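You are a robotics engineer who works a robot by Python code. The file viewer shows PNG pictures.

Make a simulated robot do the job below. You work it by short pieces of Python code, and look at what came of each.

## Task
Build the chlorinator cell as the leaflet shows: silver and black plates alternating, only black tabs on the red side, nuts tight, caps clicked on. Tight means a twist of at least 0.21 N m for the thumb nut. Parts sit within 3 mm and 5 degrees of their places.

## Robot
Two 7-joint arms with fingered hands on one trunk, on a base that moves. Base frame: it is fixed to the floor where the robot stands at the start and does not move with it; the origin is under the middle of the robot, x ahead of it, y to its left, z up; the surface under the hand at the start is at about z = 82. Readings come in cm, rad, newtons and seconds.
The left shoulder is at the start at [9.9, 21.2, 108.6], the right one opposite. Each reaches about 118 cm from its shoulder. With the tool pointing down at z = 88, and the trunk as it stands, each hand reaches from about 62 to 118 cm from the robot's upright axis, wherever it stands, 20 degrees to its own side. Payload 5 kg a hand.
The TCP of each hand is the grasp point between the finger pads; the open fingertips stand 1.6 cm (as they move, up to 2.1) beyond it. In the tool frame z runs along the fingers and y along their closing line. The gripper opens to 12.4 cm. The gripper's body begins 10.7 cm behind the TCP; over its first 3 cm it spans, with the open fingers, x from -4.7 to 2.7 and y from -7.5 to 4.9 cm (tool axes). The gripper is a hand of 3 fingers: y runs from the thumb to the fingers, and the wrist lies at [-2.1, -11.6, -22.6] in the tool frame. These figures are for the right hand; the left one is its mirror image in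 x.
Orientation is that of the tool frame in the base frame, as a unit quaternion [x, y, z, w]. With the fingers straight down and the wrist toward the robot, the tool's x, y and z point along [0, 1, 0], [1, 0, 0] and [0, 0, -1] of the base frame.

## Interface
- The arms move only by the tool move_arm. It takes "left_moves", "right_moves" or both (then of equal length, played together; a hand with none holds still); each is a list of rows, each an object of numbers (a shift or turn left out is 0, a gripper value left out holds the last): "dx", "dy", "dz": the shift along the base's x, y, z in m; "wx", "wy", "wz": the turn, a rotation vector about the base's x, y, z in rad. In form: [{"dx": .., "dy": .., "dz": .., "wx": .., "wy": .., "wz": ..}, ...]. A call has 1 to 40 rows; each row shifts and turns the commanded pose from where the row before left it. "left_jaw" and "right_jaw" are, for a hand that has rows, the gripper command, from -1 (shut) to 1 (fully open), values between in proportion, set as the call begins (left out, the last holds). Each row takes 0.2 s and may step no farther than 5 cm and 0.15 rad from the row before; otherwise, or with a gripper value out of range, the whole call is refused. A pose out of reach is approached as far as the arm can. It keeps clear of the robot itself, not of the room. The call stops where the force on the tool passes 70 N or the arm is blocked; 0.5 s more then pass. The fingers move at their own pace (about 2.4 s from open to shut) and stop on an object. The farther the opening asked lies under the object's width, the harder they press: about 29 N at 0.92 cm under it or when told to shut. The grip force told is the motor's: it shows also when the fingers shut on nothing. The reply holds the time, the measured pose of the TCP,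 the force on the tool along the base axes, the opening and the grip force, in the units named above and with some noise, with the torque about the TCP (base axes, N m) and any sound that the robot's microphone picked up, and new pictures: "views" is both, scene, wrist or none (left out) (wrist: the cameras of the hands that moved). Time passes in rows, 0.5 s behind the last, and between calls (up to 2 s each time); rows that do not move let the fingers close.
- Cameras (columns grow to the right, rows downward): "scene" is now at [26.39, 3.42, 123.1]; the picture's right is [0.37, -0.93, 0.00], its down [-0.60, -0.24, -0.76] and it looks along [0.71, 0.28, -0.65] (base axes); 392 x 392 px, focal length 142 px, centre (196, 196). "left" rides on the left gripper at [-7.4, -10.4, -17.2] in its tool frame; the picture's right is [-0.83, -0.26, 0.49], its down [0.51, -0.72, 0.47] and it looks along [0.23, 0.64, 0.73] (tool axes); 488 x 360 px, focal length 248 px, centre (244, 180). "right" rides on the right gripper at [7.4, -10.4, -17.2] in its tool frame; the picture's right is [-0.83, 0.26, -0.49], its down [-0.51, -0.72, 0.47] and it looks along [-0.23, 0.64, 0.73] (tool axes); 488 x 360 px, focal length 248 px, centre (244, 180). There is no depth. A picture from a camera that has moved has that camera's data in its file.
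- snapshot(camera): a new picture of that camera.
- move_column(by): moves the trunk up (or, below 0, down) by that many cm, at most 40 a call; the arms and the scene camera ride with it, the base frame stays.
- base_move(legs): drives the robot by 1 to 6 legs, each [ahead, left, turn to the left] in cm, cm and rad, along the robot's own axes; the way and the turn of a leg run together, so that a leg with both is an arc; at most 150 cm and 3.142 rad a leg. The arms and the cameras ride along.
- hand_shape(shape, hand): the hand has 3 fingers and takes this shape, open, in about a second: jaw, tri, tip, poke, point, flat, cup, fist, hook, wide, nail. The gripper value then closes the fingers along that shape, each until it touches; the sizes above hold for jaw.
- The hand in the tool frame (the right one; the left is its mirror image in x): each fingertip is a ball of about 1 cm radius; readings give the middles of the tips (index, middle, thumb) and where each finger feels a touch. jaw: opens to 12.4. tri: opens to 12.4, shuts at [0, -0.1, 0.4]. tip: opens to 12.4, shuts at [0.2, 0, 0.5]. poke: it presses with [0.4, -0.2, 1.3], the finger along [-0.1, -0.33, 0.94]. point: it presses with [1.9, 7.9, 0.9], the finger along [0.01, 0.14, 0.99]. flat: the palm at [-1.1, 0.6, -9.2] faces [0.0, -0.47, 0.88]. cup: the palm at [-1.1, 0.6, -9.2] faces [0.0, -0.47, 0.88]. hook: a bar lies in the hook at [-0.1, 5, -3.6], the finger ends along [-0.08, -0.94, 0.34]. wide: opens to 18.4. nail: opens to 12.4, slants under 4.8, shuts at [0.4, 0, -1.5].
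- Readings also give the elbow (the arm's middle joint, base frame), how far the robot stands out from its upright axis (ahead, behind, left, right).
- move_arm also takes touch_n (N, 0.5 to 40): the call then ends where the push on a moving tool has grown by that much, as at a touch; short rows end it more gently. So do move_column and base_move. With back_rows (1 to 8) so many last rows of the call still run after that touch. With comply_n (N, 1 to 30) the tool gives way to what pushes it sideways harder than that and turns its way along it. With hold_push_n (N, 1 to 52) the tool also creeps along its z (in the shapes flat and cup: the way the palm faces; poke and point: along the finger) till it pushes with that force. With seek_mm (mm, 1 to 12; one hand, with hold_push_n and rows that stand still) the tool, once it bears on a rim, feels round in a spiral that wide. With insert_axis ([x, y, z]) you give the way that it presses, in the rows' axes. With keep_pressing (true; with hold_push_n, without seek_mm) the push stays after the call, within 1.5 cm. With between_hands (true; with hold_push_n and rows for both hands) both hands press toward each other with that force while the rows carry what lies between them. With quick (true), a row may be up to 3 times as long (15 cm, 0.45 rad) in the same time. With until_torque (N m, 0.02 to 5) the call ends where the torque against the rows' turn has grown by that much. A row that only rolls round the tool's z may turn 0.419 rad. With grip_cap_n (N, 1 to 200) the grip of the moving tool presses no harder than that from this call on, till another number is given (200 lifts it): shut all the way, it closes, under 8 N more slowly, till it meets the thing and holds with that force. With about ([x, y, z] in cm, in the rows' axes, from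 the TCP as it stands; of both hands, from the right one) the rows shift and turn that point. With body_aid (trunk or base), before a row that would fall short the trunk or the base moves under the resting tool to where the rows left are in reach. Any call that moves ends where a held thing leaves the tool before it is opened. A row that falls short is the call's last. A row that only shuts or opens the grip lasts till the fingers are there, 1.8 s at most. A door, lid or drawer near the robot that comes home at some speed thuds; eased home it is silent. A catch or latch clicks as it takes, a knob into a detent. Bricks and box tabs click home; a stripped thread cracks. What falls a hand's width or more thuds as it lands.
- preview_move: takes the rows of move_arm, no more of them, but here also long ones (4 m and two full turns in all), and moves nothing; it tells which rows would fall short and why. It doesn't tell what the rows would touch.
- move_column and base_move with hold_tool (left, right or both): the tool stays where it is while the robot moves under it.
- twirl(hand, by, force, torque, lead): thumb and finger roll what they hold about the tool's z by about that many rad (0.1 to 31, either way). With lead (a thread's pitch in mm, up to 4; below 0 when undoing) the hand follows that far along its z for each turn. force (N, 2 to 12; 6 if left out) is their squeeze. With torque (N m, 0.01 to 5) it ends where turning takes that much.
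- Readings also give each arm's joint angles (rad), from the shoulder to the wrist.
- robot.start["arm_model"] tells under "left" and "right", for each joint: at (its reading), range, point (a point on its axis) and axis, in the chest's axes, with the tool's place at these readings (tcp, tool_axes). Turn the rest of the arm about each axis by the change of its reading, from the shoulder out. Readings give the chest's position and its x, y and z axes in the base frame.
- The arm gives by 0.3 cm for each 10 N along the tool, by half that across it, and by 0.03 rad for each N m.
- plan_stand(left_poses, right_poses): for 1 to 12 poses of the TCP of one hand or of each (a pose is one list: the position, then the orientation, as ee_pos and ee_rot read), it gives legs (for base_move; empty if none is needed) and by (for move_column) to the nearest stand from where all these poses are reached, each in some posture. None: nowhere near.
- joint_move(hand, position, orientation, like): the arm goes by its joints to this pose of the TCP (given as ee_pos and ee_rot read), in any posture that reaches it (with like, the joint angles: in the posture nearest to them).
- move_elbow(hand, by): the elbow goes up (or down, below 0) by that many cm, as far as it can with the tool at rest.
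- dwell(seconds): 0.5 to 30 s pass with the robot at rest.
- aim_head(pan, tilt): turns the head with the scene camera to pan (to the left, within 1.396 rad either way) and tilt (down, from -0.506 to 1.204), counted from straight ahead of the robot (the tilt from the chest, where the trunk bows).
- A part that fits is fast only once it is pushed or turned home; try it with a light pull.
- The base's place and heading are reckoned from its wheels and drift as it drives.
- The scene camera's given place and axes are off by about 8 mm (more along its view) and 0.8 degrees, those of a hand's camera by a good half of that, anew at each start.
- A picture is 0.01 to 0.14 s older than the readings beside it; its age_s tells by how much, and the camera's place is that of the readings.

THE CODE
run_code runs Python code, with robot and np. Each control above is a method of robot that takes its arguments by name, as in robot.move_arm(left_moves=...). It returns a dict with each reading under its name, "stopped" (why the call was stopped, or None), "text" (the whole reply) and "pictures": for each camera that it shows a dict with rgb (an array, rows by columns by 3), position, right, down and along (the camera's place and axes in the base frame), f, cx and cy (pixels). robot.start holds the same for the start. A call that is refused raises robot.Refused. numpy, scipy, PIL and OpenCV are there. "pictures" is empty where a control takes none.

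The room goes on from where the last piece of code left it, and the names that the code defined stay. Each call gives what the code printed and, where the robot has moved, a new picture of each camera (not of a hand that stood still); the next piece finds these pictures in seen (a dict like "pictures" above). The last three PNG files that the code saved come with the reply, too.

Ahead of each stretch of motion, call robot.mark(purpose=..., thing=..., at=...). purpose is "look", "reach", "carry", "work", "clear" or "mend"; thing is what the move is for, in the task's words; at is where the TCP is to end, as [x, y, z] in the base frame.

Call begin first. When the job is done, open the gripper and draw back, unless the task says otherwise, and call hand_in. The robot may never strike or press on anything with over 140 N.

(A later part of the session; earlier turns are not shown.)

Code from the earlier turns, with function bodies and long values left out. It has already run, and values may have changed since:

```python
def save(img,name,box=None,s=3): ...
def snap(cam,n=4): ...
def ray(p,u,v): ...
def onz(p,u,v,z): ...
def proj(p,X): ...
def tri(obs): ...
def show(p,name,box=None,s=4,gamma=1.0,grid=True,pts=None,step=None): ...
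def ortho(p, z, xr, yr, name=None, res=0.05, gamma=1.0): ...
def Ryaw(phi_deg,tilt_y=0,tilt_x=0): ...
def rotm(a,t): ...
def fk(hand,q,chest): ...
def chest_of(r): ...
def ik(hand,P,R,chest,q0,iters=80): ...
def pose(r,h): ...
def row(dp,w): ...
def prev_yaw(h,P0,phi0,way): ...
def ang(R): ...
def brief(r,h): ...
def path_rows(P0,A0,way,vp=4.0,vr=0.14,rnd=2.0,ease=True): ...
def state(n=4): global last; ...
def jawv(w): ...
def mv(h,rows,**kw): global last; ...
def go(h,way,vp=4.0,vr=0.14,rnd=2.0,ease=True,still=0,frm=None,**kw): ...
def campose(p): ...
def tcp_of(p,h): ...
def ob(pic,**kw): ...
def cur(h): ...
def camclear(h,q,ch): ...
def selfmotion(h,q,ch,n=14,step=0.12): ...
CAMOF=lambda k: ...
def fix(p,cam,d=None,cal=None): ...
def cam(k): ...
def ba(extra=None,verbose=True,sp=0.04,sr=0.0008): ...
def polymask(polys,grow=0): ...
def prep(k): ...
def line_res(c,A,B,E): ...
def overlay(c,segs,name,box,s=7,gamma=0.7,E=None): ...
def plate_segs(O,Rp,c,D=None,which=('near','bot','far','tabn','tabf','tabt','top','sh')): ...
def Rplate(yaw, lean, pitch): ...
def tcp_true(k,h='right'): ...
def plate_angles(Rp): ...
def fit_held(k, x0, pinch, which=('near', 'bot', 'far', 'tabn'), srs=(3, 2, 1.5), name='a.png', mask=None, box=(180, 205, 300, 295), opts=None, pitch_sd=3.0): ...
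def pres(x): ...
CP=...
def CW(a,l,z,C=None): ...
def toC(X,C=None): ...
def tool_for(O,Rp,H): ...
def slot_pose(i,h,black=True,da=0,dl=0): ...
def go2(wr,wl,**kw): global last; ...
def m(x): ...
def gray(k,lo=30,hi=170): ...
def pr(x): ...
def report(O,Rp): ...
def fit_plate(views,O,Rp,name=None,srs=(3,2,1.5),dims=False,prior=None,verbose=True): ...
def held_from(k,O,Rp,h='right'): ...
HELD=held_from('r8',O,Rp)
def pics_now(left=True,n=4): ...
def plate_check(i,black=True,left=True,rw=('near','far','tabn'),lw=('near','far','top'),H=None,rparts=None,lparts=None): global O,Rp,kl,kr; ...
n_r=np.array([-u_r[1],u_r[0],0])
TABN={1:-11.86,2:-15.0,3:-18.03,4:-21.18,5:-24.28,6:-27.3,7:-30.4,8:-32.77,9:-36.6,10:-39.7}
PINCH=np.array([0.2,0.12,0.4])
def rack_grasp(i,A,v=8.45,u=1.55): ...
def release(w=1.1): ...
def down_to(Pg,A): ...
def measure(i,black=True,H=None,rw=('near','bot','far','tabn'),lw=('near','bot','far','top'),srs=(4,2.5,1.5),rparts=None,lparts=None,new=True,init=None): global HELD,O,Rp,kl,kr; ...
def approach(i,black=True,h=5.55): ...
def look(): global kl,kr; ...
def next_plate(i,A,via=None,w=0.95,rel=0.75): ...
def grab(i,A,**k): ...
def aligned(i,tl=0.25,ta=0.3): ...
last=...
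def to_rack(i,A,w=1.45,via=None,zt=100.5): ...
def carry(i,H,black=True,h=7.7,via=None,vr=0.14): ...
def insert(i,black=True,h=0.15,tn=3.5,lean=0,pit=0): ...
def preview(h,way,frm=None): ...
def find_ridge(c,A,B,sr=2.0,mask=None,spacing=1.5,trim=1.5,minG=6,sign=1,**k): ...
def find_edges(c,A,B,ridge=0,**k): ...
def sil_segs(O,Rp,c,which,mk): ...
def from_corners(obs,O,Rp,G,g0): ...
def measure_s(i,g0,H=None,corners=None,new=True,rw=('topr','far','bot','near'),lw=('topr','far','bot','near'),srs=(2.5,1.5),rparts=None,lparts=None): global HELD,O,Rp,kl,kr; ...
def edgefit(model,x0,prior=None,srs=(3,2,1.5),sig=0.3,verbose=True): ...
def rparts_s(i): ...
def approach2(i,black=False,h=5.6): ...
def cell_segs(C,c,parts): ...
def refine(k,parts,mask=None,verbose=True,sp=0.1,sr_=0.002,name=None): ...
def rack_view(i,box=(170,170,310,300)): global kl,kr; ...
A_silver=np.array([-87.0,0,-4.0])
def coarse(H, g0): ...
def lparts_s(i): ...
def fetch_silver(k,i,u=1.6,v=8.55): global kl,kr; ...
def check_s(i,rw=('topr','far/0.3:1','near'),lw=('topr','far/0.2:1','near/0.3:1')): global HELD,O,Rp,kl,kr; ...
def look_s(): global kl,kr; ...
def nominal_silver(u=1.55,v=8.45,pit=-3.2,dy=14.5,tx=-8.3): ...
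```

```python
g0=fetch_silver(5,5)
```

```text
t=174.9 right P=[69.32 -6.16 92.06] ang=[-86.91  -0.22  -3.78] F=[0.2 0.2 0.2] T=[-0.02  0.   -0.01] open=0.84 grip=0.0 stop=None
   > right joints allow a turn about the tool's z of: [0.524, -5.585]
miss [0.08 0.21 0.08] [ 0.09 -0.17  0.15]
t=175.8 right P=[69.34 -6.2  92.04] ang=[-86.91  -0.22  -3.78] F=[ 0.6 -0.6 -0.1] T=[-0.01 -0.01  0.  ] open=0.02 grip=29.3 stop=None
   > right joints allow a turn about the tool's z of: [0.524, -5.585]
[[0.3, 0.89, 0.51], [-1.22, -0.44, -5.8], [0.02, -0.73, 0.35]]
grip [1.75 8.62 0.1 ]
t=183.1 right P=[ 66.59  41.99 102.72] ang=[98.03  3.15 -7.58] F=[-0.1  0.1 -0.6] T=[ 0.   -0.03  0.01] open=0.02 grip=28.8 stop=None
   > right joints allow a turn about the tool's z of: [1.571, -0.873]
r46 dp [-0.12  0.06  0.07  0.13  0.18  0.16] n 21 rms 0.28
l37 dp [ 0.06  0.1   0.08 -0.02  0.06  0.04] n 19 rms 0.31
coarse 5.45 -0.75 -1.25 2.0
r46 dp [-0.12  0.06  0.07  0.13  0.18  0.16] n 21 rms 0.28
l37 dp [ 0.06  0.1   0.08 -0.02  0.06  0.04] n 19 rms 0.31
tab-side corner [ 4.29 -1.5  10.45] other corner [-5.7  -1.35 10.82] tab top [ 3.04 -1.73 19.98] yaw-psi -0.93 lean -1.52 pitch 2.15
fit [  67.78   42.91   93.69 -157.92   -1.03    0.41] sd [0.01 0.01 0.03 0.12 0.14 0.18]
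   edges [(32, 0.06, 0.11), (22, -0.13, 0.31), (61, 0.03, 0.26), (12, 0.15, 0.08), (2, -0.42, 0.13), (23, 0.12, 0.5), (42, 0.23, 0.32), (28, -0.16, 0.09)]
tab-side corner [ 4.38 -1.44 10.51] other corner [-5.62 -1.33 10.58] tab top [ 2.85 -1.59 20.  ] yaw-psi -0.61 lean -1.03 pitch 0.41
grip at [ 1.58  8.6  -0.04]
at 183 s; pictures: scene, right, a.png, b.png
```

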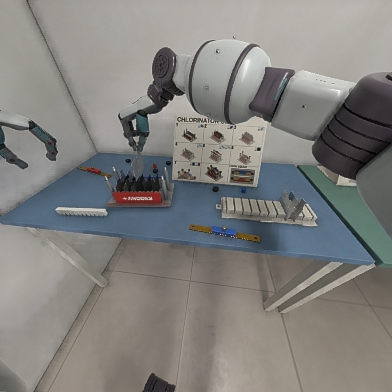

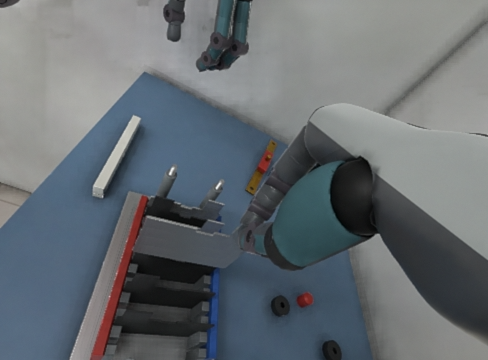

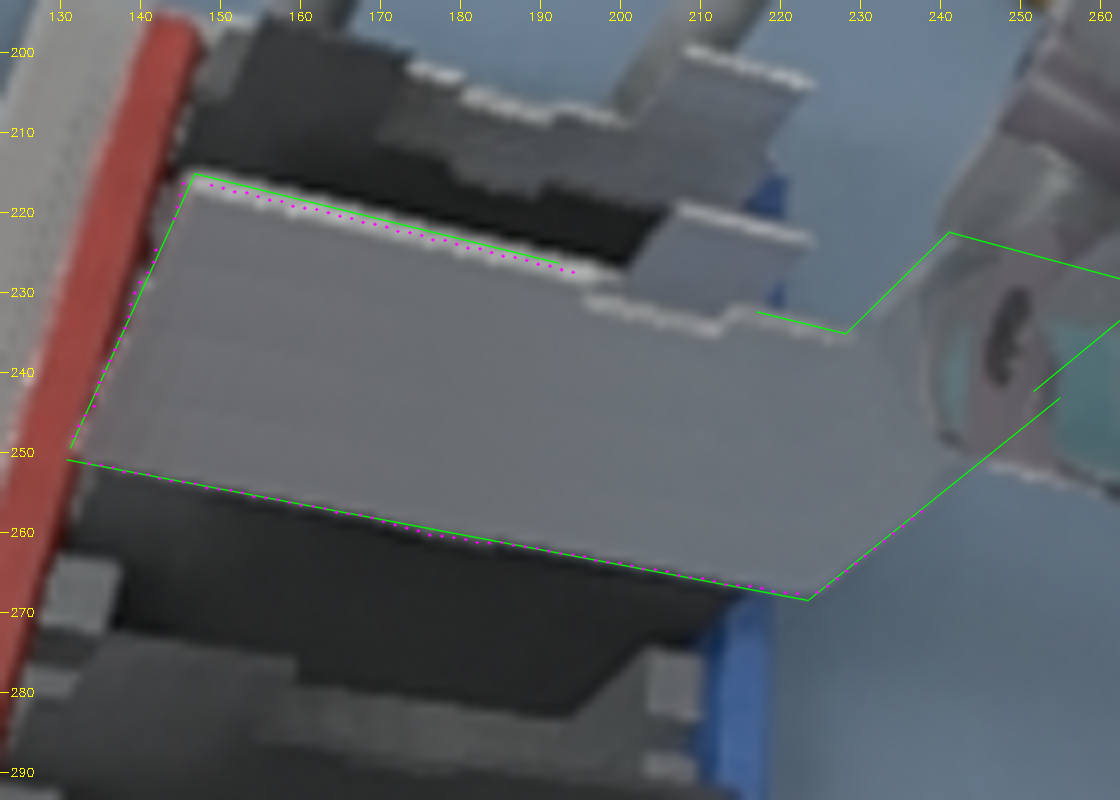

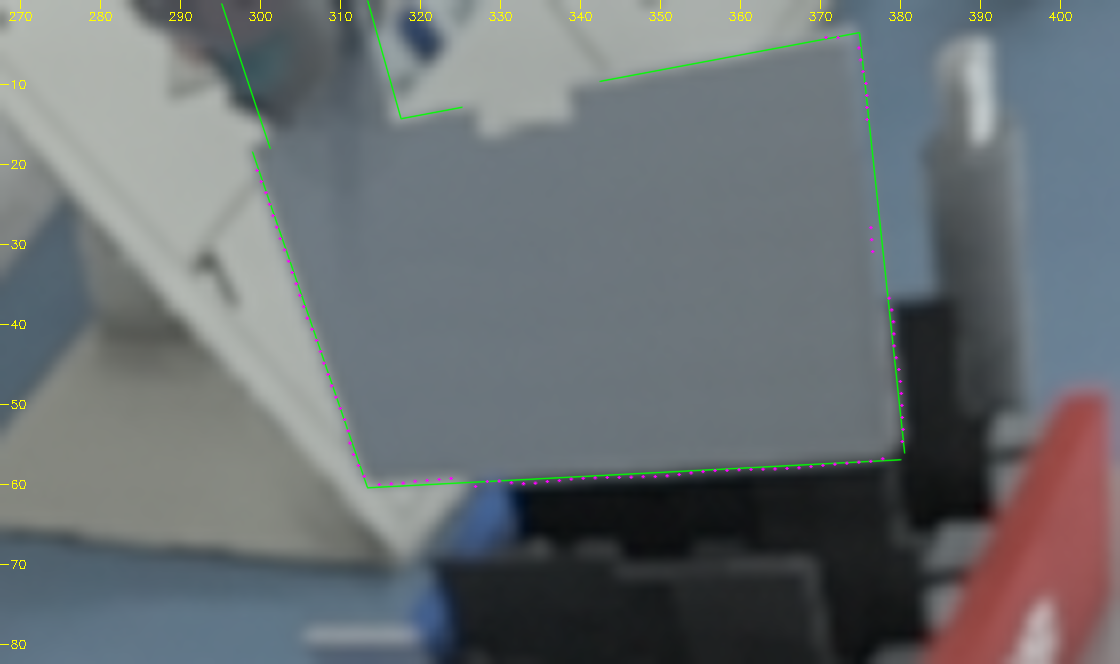

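```python
approach2(5); check_s(5)
if aligned(5): insert(5,black=False,h=0.2,tn=3); look_s()
```

```text
step [ 0.52  0.2  -4.92] [ 0.56 -0.65  0.9 ]
t=185.1 right P=[67.28 42.4  97.72] ang=[98.44  2.73 -6.64] F=[-0.4  0.8 -0.9] T=[ 0.   -0.02  0.  ] open=0.02 grip=29.1 stop=None
   > right joints allow a turn about the tool's z of: [1.396, -0.698]
r47 dp [ 0.02 -0.12 -0.06  0.06  0.18  0.09] n 21 rms 0.12
l38 dp [ 0.05  0.1   0.09 -0.02  0.05  0.03] n 18 rms 0.3
tab-side corner [ 5.02 -1.53  5.48] other corner [-4.98 -1.52  5.55] tab top [ 3.48 -1.54 14.97] yaw-psi -0.09 lean -0.08 pitch 0.39
fit [  68.38   43.03   88.71 -157.32    0.02    0.6 ] sd [0.01 0.02 0.02 0.13 0.19 0.16]
   edges [(32, 0.12, 0.1), (17, 0.12, 0.48), (13, 0.07, 0.13), (19, 0.07, 0.13), (21, 0.24, 0.14), (14, 0.05, 0.34)]
tab-side corner [ 4.98 -1.56  5.53] other corner [-5.02 -1.56  5.63] tab top [ 3.48 -1.56 15.02] yaw-psi -0.02 lean 0.02 pitch 0.6
aligned True
step [-0.05 -0.07 -5.34]
t=188.6 right P=[67.29 42.07 92.37] ang=[98.45  2.97 -6.55] F=[-0.3  0.4 -0.4] T=[ 0.   -0.02  0.01] open=0.02 grip=29.2 stop=None
   > right joints allow a turn about the tool's z of: [1.571, -0.873]
went down 5.314302244423288 of 5.339536049926494
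at 189 s; pictures: scene, right, a.png, b.png, c.png
```

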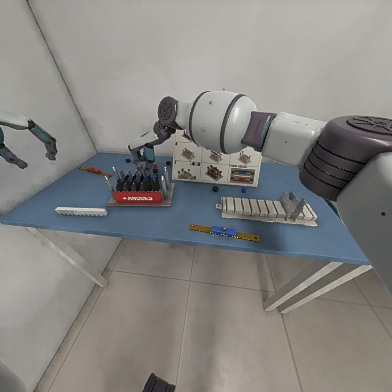

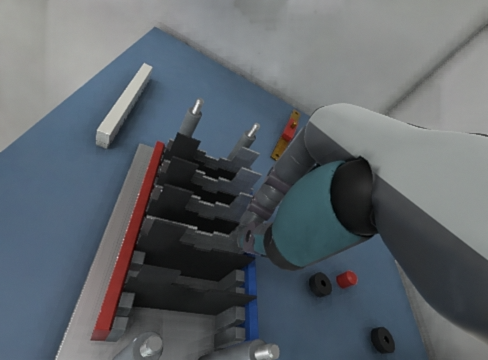

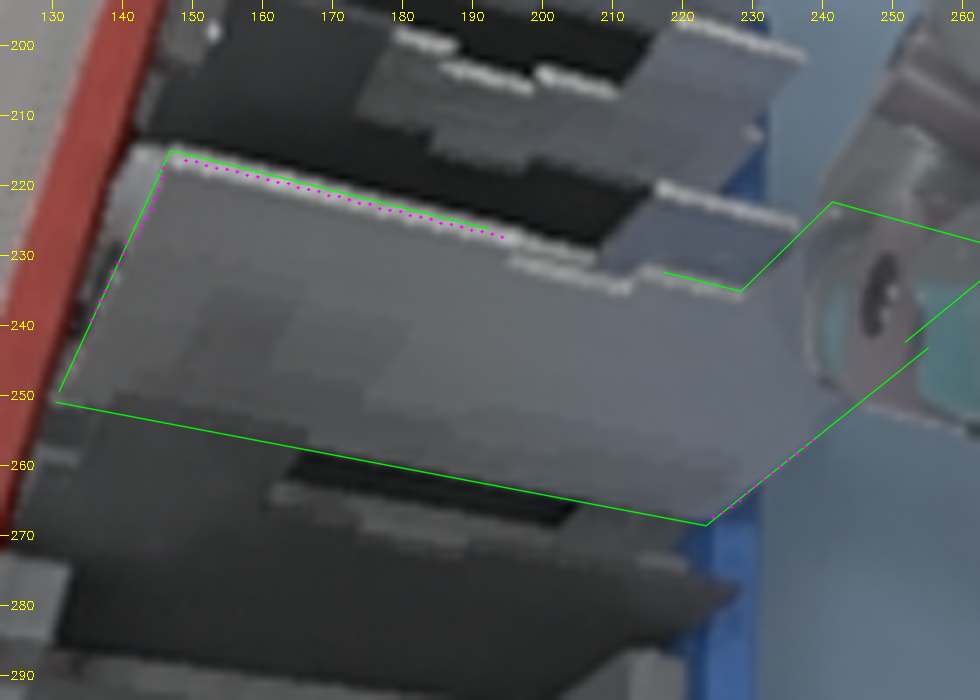

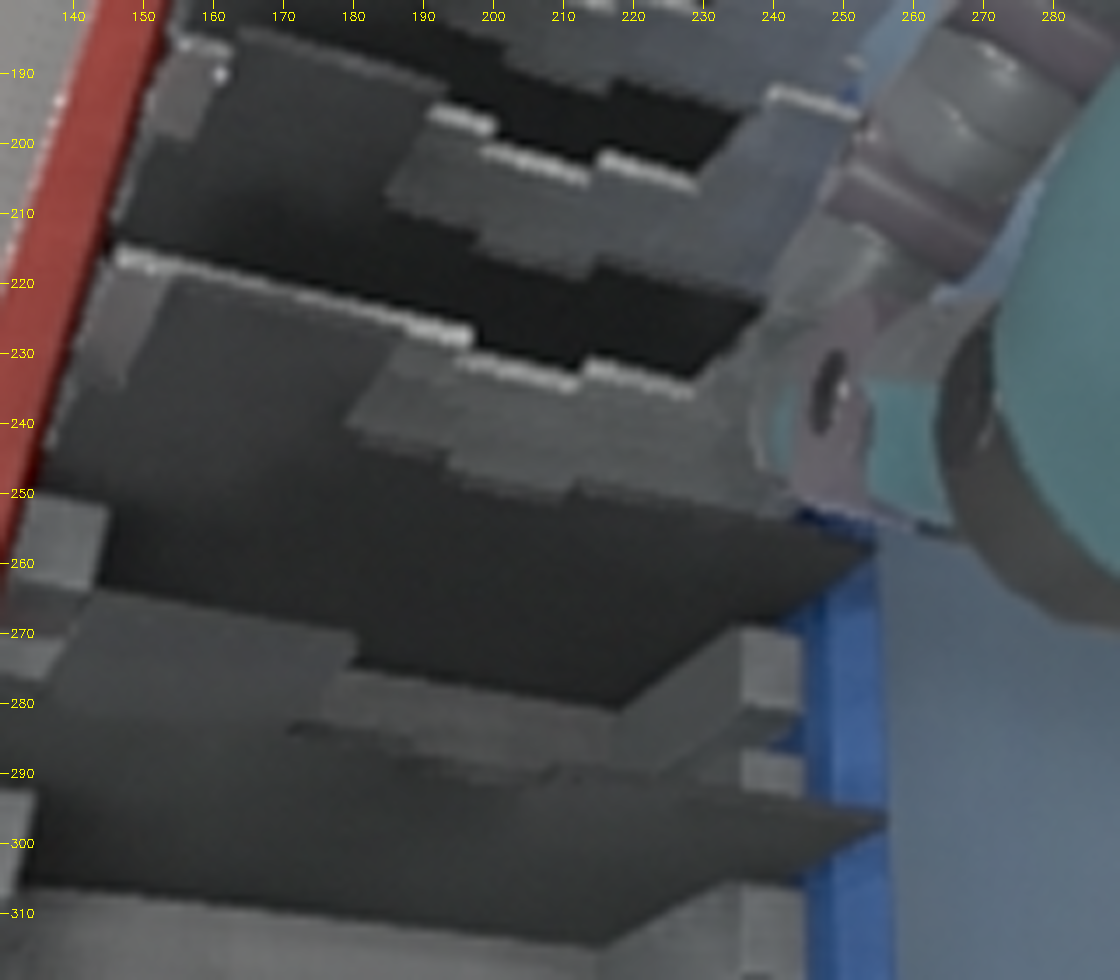

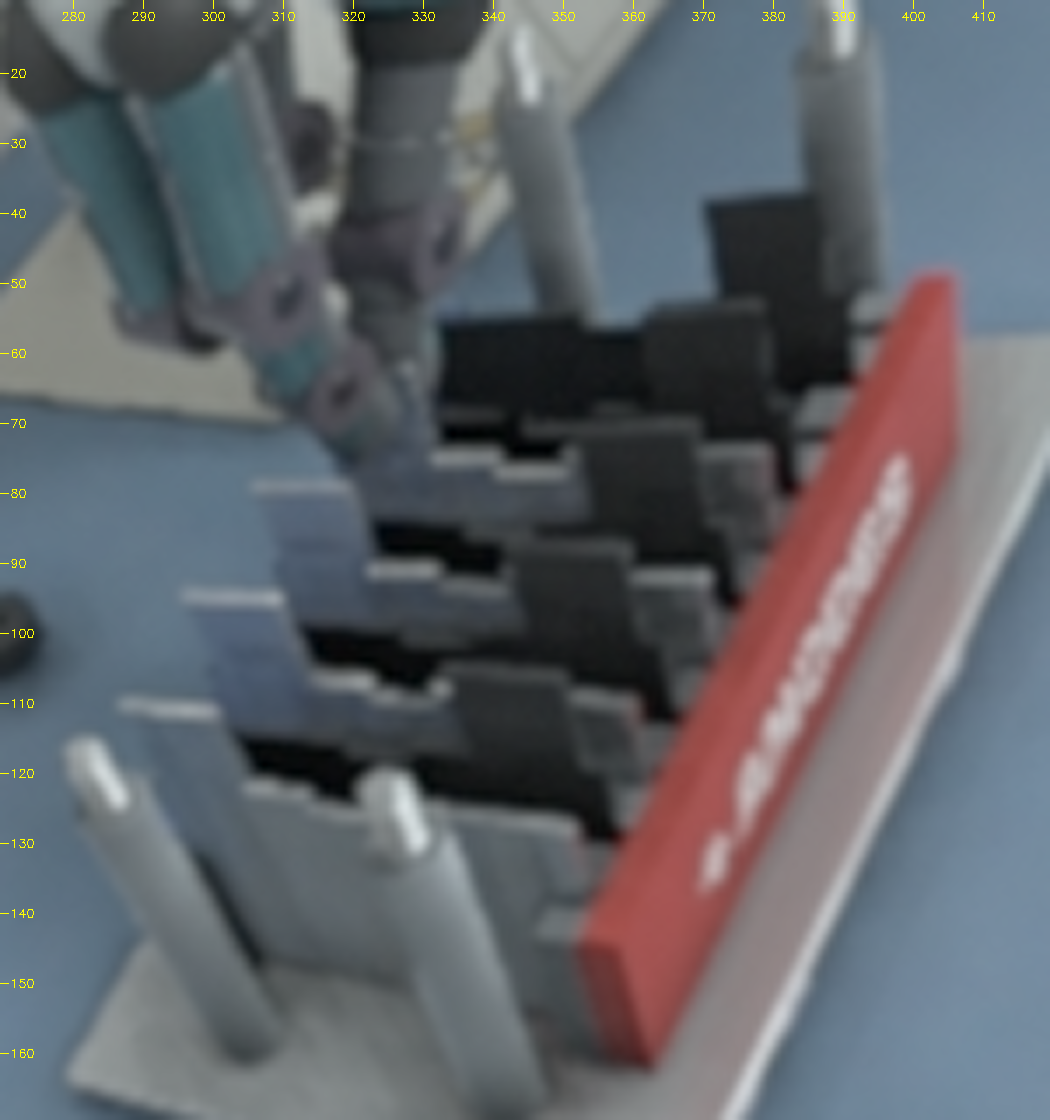

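```python
c=next_plate(8,A_silver,w=0.8,rel=0.8)
```

```text
t=190.1 right P=[67.29 42.07 92.38] ang=[98.45  2.97 -6.55] F=[ 0.9 -0.9 -0.2] T=[ 0.03  0.   -0.05] open=0.62 grip=0.0 stop=None
   > right joints allow a turn about the tool's z of: [1.571, -0.873]
t=196.5 right P=[ 71.63 -14.45  95.04] ang=[-86.68  -0.12  -4.01] F=[ 0.5  1.  -0.1] T=[ 0.03  0.03 -0.01] open=0.8 grip=0.0 stop=None
   > right joints allow a turn about the tool's z of: [0.698, -5.411]
[49.37, -39.08, 128.9] [2.7, 0.457, -2.046, 1.812, 1.662, -1.906, 2.688] (np.float64(10.969375376843029), np.float64(-4.169917510705409))
at 196 s; pictures: scene, right, a.png, b.png
```

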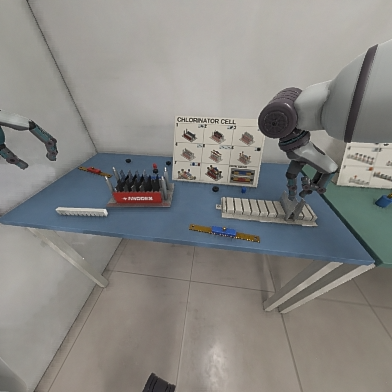

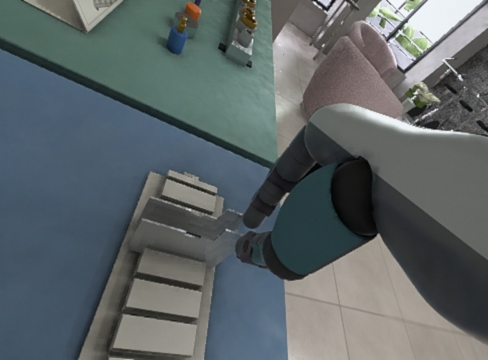

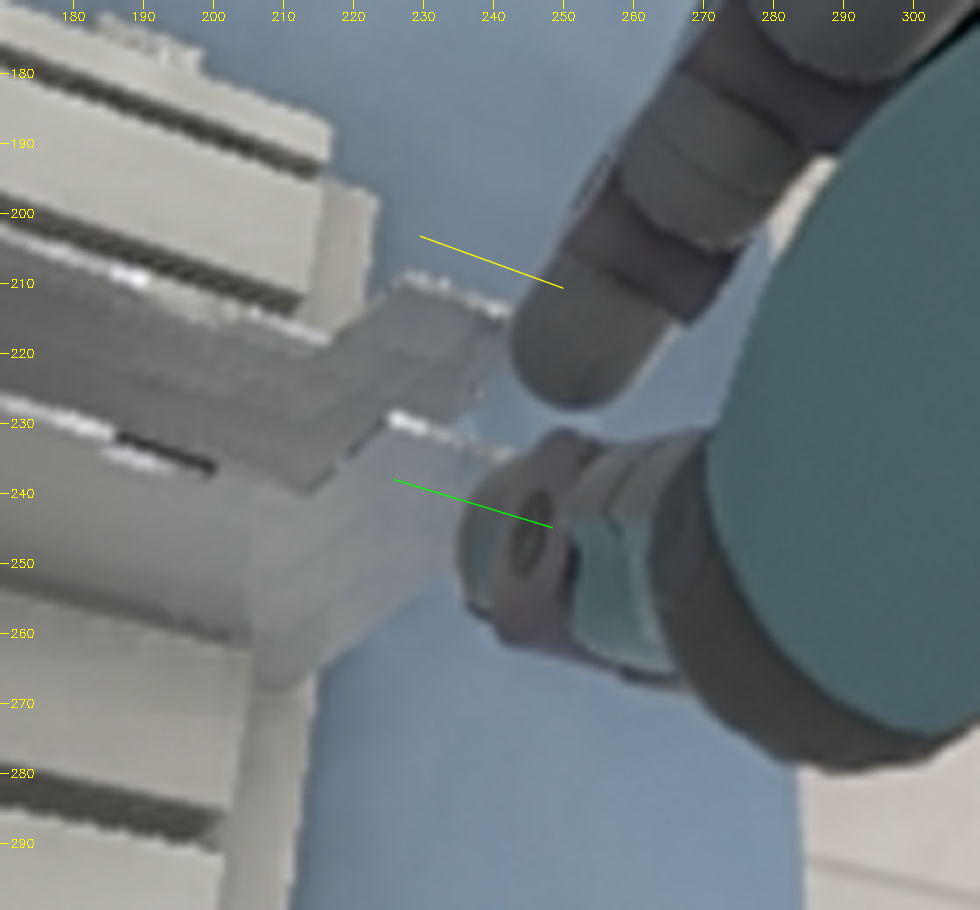

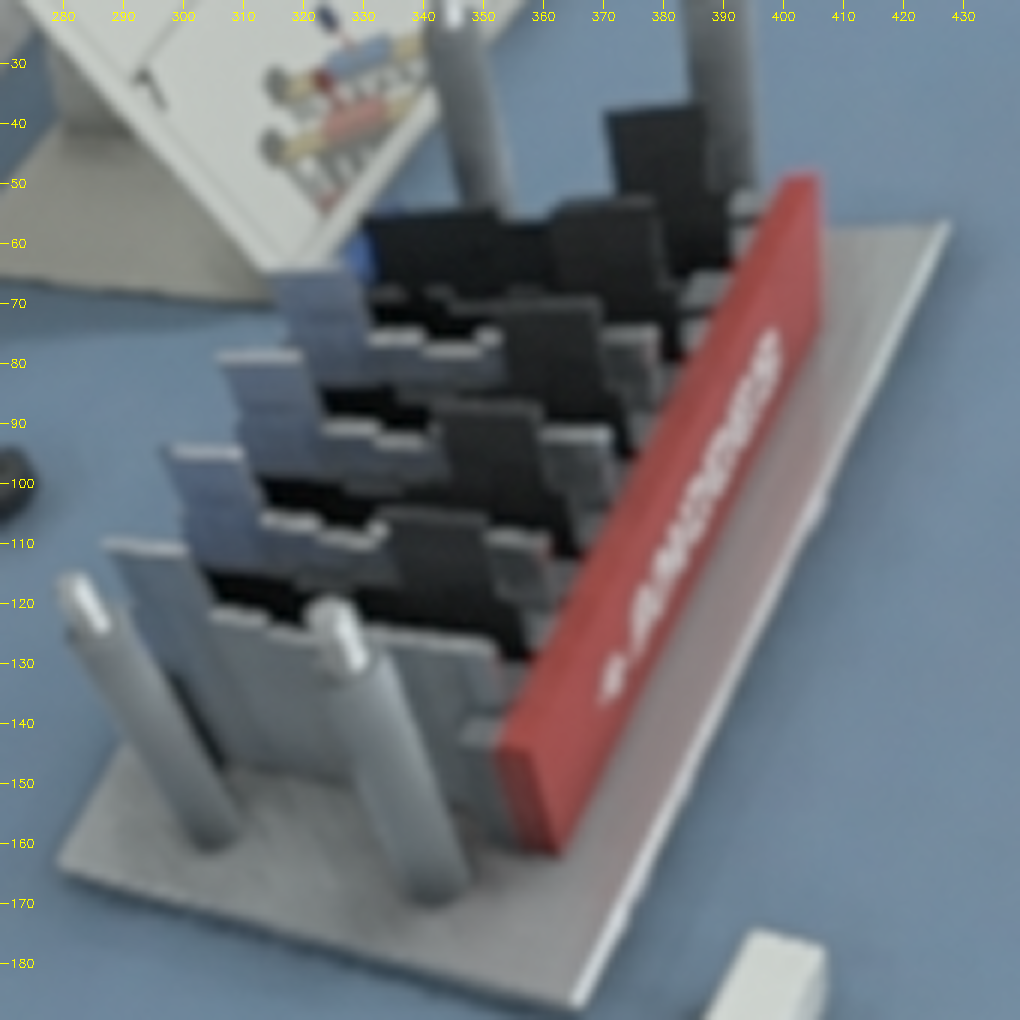

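```python
print(TABN, HELD)
print(onz(c,225.5,229.3,92.45)@n_r, onz(c,227,208.5,92.45)@n_r)
```

```text
{1: -11.86, 2: -15.0, 3: -18.03, 4: -21.18, 5: -24.28, 6: -27.42, 7: -30.42, 8: -32.77, 9: -36.6, 10: -38.904836132660634} (array([-1.68, -0.51,  8.86]), array([[ 0.97,  0.04,  0.24],
       [-0.25,  0.12,  0.96],
       [ 0.01, -0.99,  0.13]]))
-33.61466711891579 -35.88581261224966
at 196 s; pictures: none, as the robot has not moved
```

```python
TABN[8]=-33.62; TABN[9]=-35.9
c=rack_view(8)
print(last['right_fingertips'], [np.array(t)@n_r for t in last['right_fingertips']] )
```

```text
[[0.25, 1.29, 0.49], [-1.28, -0.51, -5.7], [0.04, -1.48, 0.28]] [np.float64(1.179829224186941), np.float64(-0.15775082717025213), np.float64(-1.4390163744425912)]
at 196 s; pictures: a.png, b.png
```

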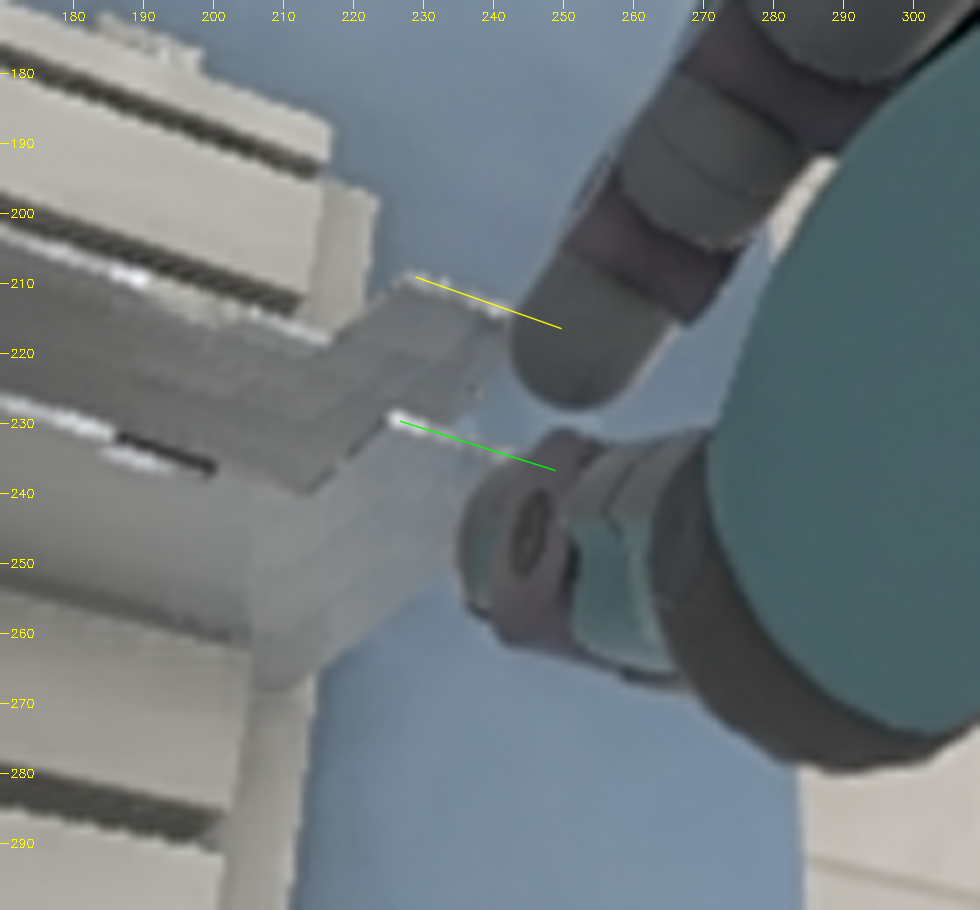

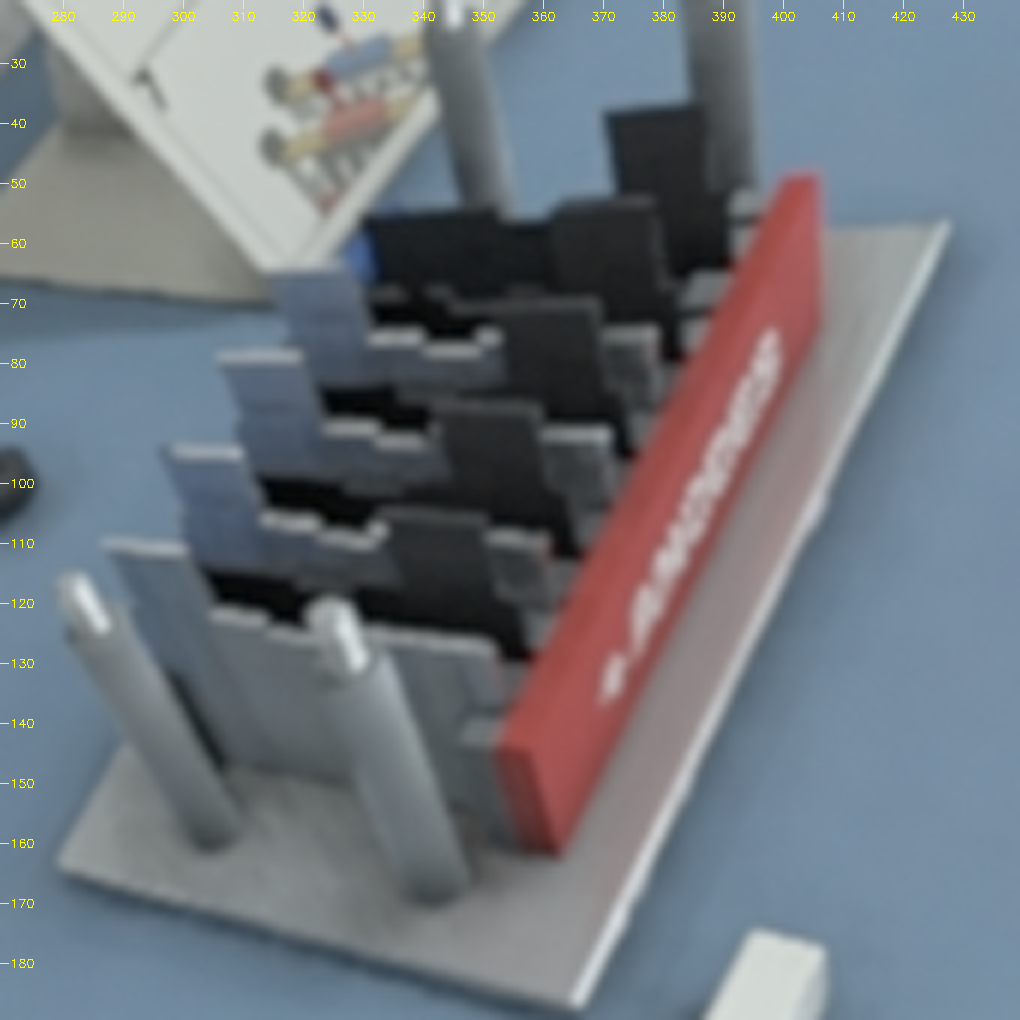

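```python
TABN[8]=-33.42
robot.mark(purpose='reach',thing='silver plate',at=[float(v) for v in rack_grasp(8,A_silver,u=1.6,v=8.55)])
g0=fetch_silver(8,3)
```

```text
t=198.2 right P=[ 71.68 -15.14  91.86] ang=[-87.25  -0.2   -3.44] F=[ 0.6 -0.4 -0.2] T=[ 0.04 -0.05  0.  ] open=0.8 grip=0.1 stop=None
   > right joints allow a turn about the tool's z of: [0.349, -5.585]
miss [-0.09 -0.08 -0.14] [-0.16 -0.14  0.42]
t=199.1 right P=[ 71.66 -15.11  91.89] ang=[-87.25  -0.08  -3.44] F=[-0.5 -0.1  0.3] T=[-0.01  0.    0.01] open=0.0 grip=29.2 stop=None
   > right joints allow a turn about the tool's z of: [0.349, -5.585]
[[0.37, 0.77, 0.52], [-1.35, -0.48, -5.93], [-0.03, -0.91, 0.25]]
grip [1.49 8.44 0.1 ]
t=206.6 right P=[ 68.56  39.36 102.69] ang=[98.03  3.15 -7.58] F=[-0.1 -0.5 -0.4] T=[ 0.01 -0.01 -0.02] open=0.0 grip=28.9 stop=None
   > right joints allow a turn about the tool's z of: [1.745, -0.873]
r51 dp [ 0.   -0.01  0.06  0.09  0.11  0.16] n 17 rms 0.26
l42 dp [0.04 0.09 0.1  0.01 0.04 0.03] n 17 rms 0.32
coarse 4.39 0.0 -0.5 0.0
r51 dp [ 0.   -0.01  0.06  0.09  0.11  0.16] n 17 rms 0.26
l42 dp [0.04 0.09 0.1  0.01 0.04 0.03] n 17 rms 0.32
tab-side corner [ 4.94 -4.83 10.77] other corner [-5.06 -4.81 10.79] tab top [ 3.37 -4.97 20.25] yaw-psi -0.08 lean -0.89 pitch 0.13
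fit [  69.64   40.01   93.85 -157.43   -0.54   -0.18] sd [0.01 0.01 0.03 0.12 0.15 0.18]
   edges [(32, -0.02, 0.27), (23, -0.13, 0.25), (62, -0.0, 0.16), (13, 0.07, 0.07), 0, (15, -0.06, 0.22), (27, 0.06, 0.34), (23, -0.04, 0.18)]
tab-side corner [ 4.98 -4.84 10.67] other corner [-5.02 -4.81 10.64] tab top [ 3.35 -4.92 20.14] yaw-psi -0.13 lean -0.54 pitch -0.18
grip at [1.47 8.54 0.06]
at 207 s; pictures: scene, right, a.png, b.png
```

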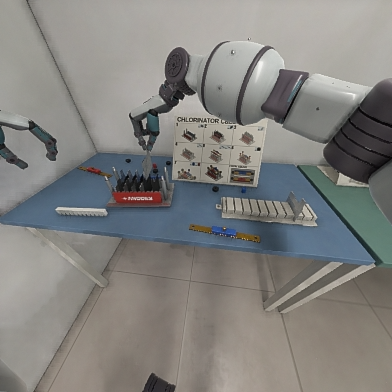

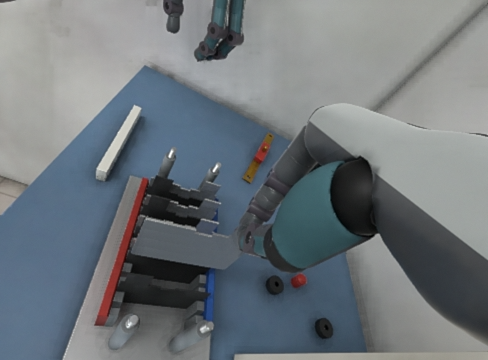

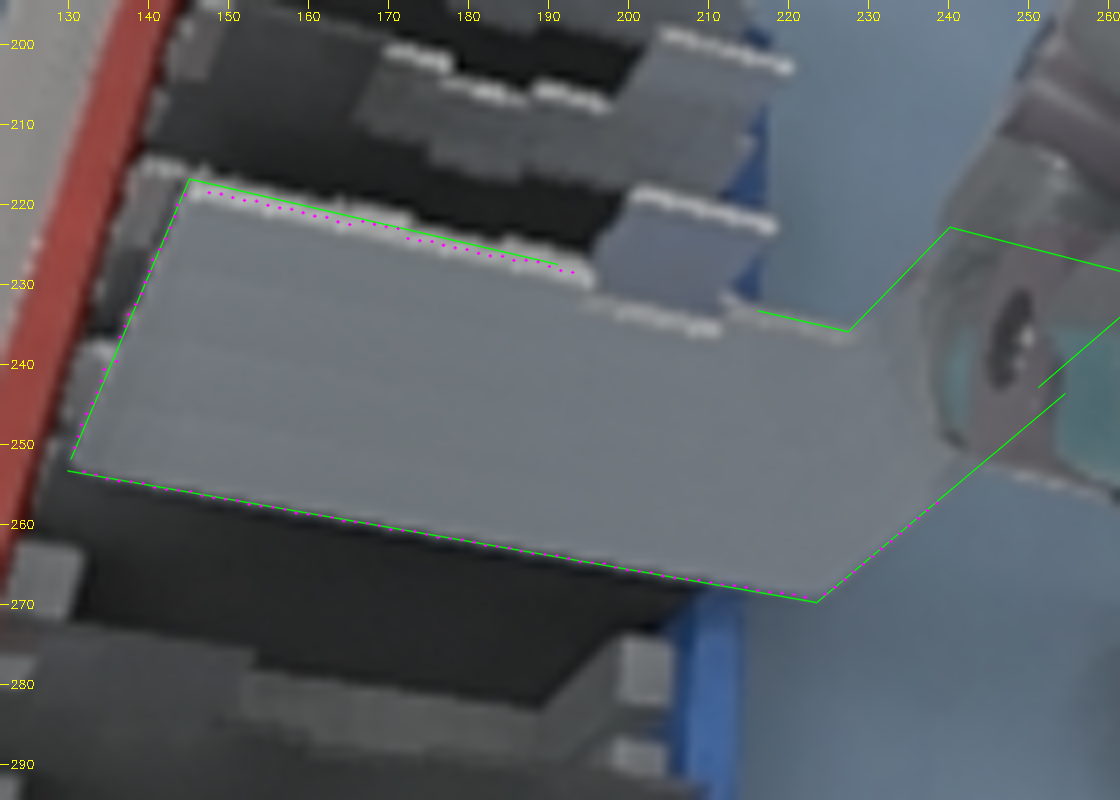

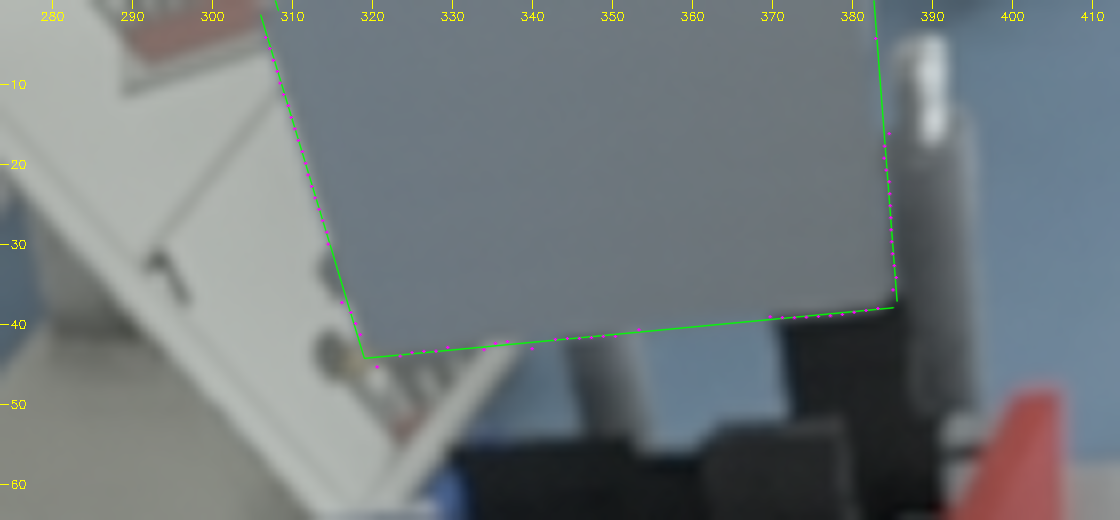

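```python
approach2(3); check_s(3)
if aligned(3): insert(3,black=False,h=0.2,tn=3); look_s()
```

```text
step [ 0.    0.13 -5.06] [0.1  0.04 0.57]
t=208.5 right P=[68.58 39.39 97.7 ] ang=[98.    2.96 -7.11] F=[ 0.1  0.4 -1.3] T=[ 0.01 -0.05 -0.01] open=0.0 grip=29.6 stop=None
   > right joints allow a turn about the tool's z of: [1.745, -0.873]
r52 dp [ 0.    0.04 -0.01  0.13  0.15  0.12] n 17 rms 0.22
l43 dp [0.06 0.07 0.1  0.01 0.05 0.03] n 16 rms 0.3
tab-side corner [ 5.01 -4.86  5.72] other corner [-4.99 -4.83  5.68] tab top [ 3.37 -4.86 15.19] yaw-psi -0.16 lean 0.0 pitch -0.24
fit [  69.67   39.97   88.92 -157.39    0.02   -0.09] sd [0.01 0.02 0.02 0.13 0.19 0.16]
   edges [(32, 0.06, 0.08), (17, -0.06, 0.46), (13, 0.07, 0.13), (19, -0.01, 0.14), (22, 0.1, 0.17), (12, -0.1, 0.36)]
tab-side corner [ 4.98 -4.88  5.74] other corner [-5.02 -4.86  5.73] tab top [ 3.37 -4.87 15.22] yaw-psi -0.09 lean 0.02 pitch -0.09
aligned True
step [-0.    0.08 -5.54]
t=211.8 right P=[68.54 39.53 92.27] ang=[98.    2.96 -7.11] F=[ 0.3 -0.2 -0.4] T=[ 0.02 -0.04  0.  ] open=0.0 grip=29.3 stop=None
   > right joints allow a turn about the tool's z of: [2.443, -0.873]
went down 5.628505251339774 of 5.540543503005949
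at 212 s; pictures: scene, right, a.png, b.png, c.png
```

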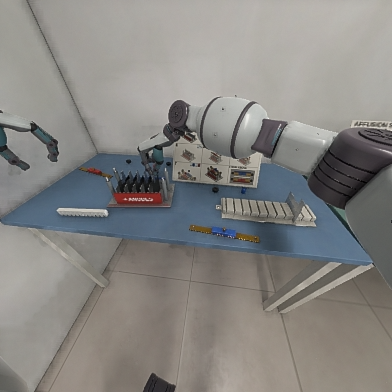

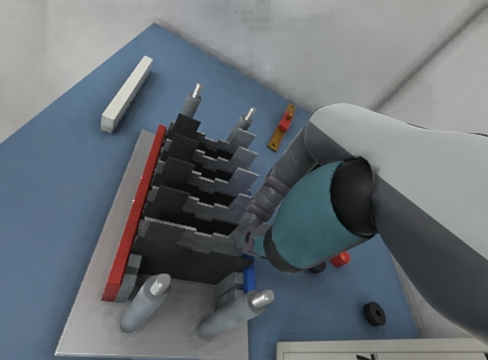

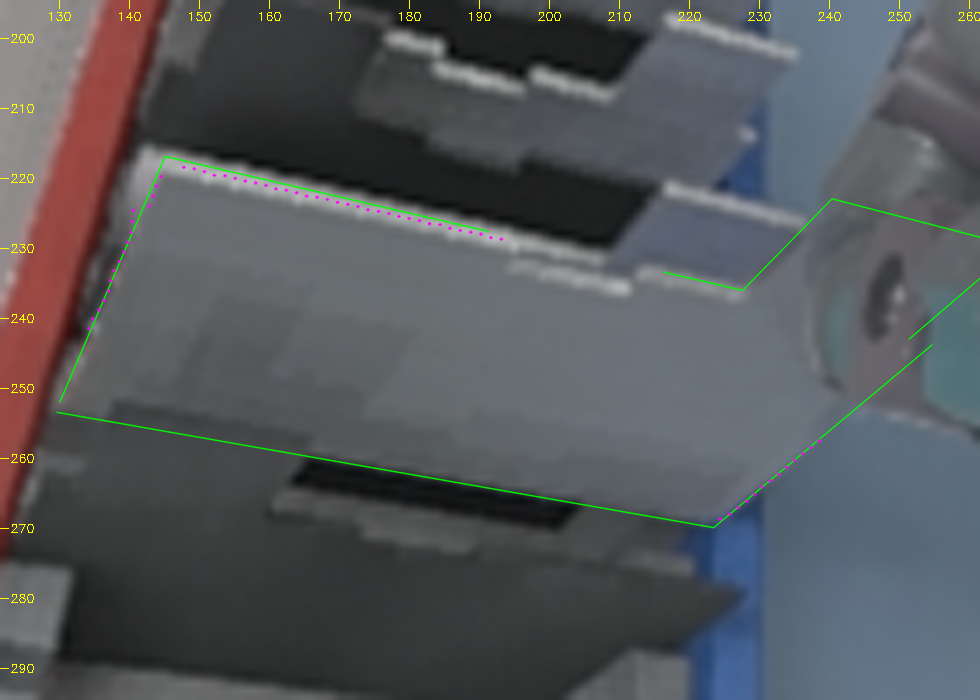

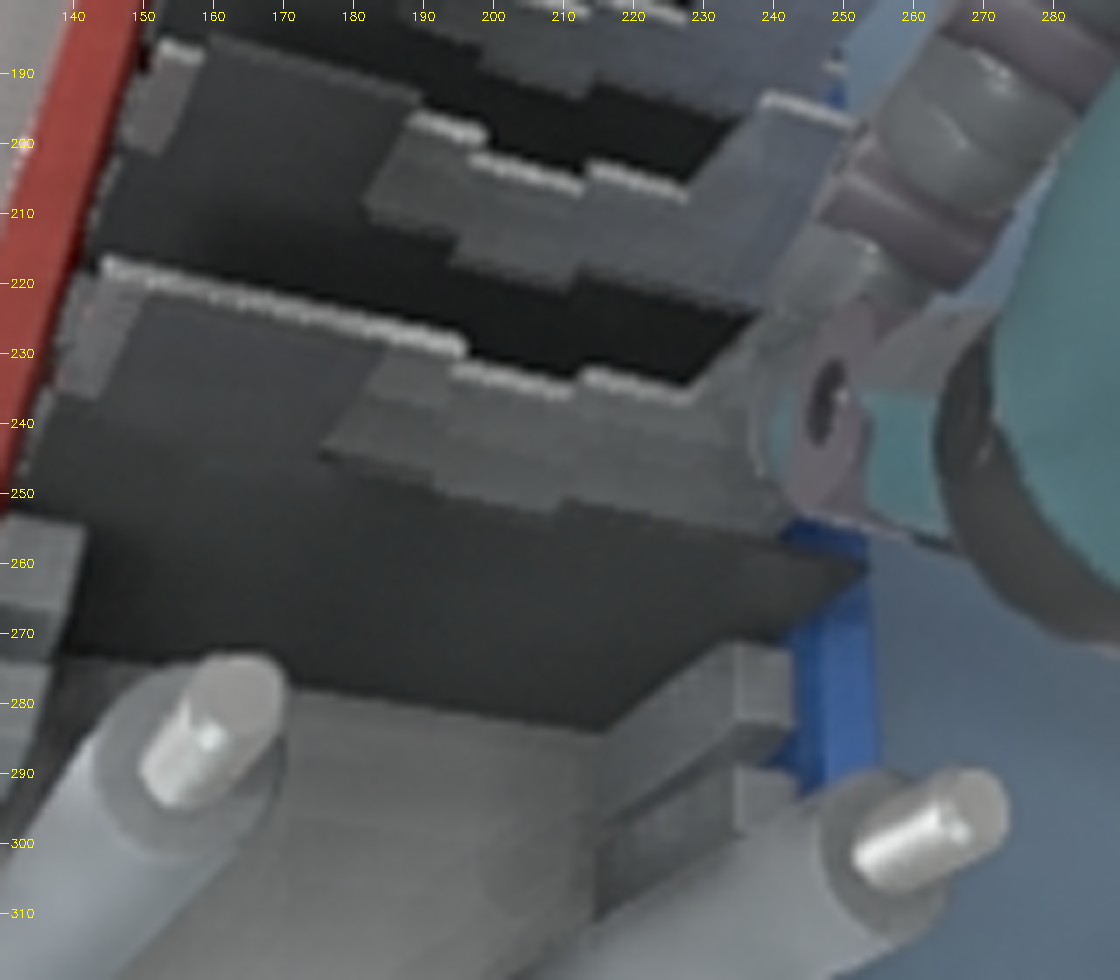

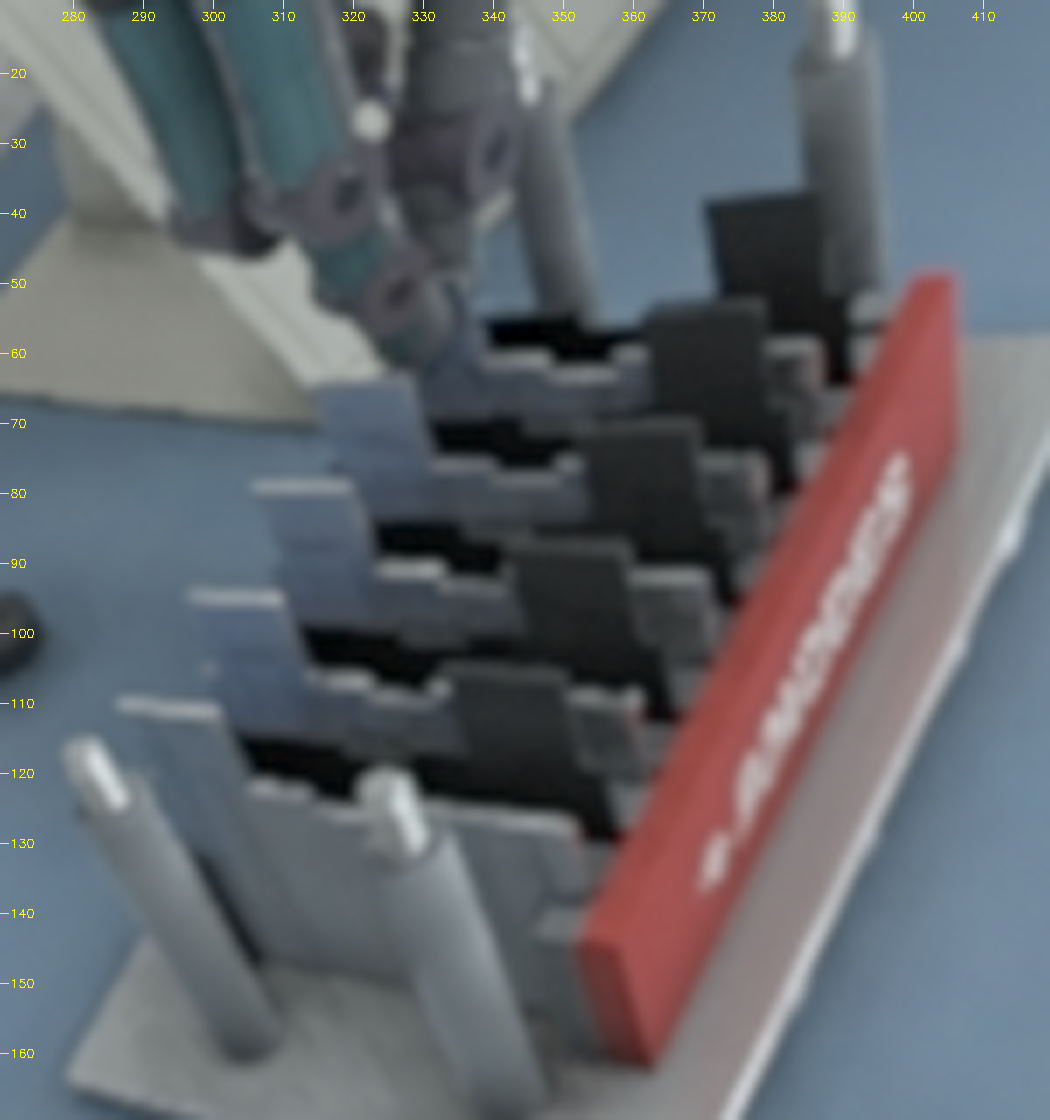

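```python
TABN[9]=-36.4
c=next_plate(9,A_silver,w=1.1,rel=0.8)
```

```text
t=213.1 right P=[68.54 39.53 92.24] ang=[98.    2.96 -7.11] F=[ 0.6  0.3 -0.2] T=[ 0.   -0.01  0.02] open=0.88 grip=0.0 stop=None
   > right joints allow a turn about the tool's z of: [2.443, -0.873]
t=219.4 right P=[ 72.47 -17.6   95.04] ang=[-86.9    0.14  -3.44] F=[-1.   0.3  0.1] T=[ 0.01  0.01 -0.02] open=1.18 grip=0.0 stop=None
   > right joints allow a turn about the tool's z of: [0.698, -5.411]
[48.54, -41.77, 128.71] [2.69, 0.517, -2.056, 1.815, 1.616, -1.897, 2.646] (np.float64(10.968304850298997), np.float64(-4.525313793086459))
at 219 s; pictures: scene, right, a.png, b.png
```

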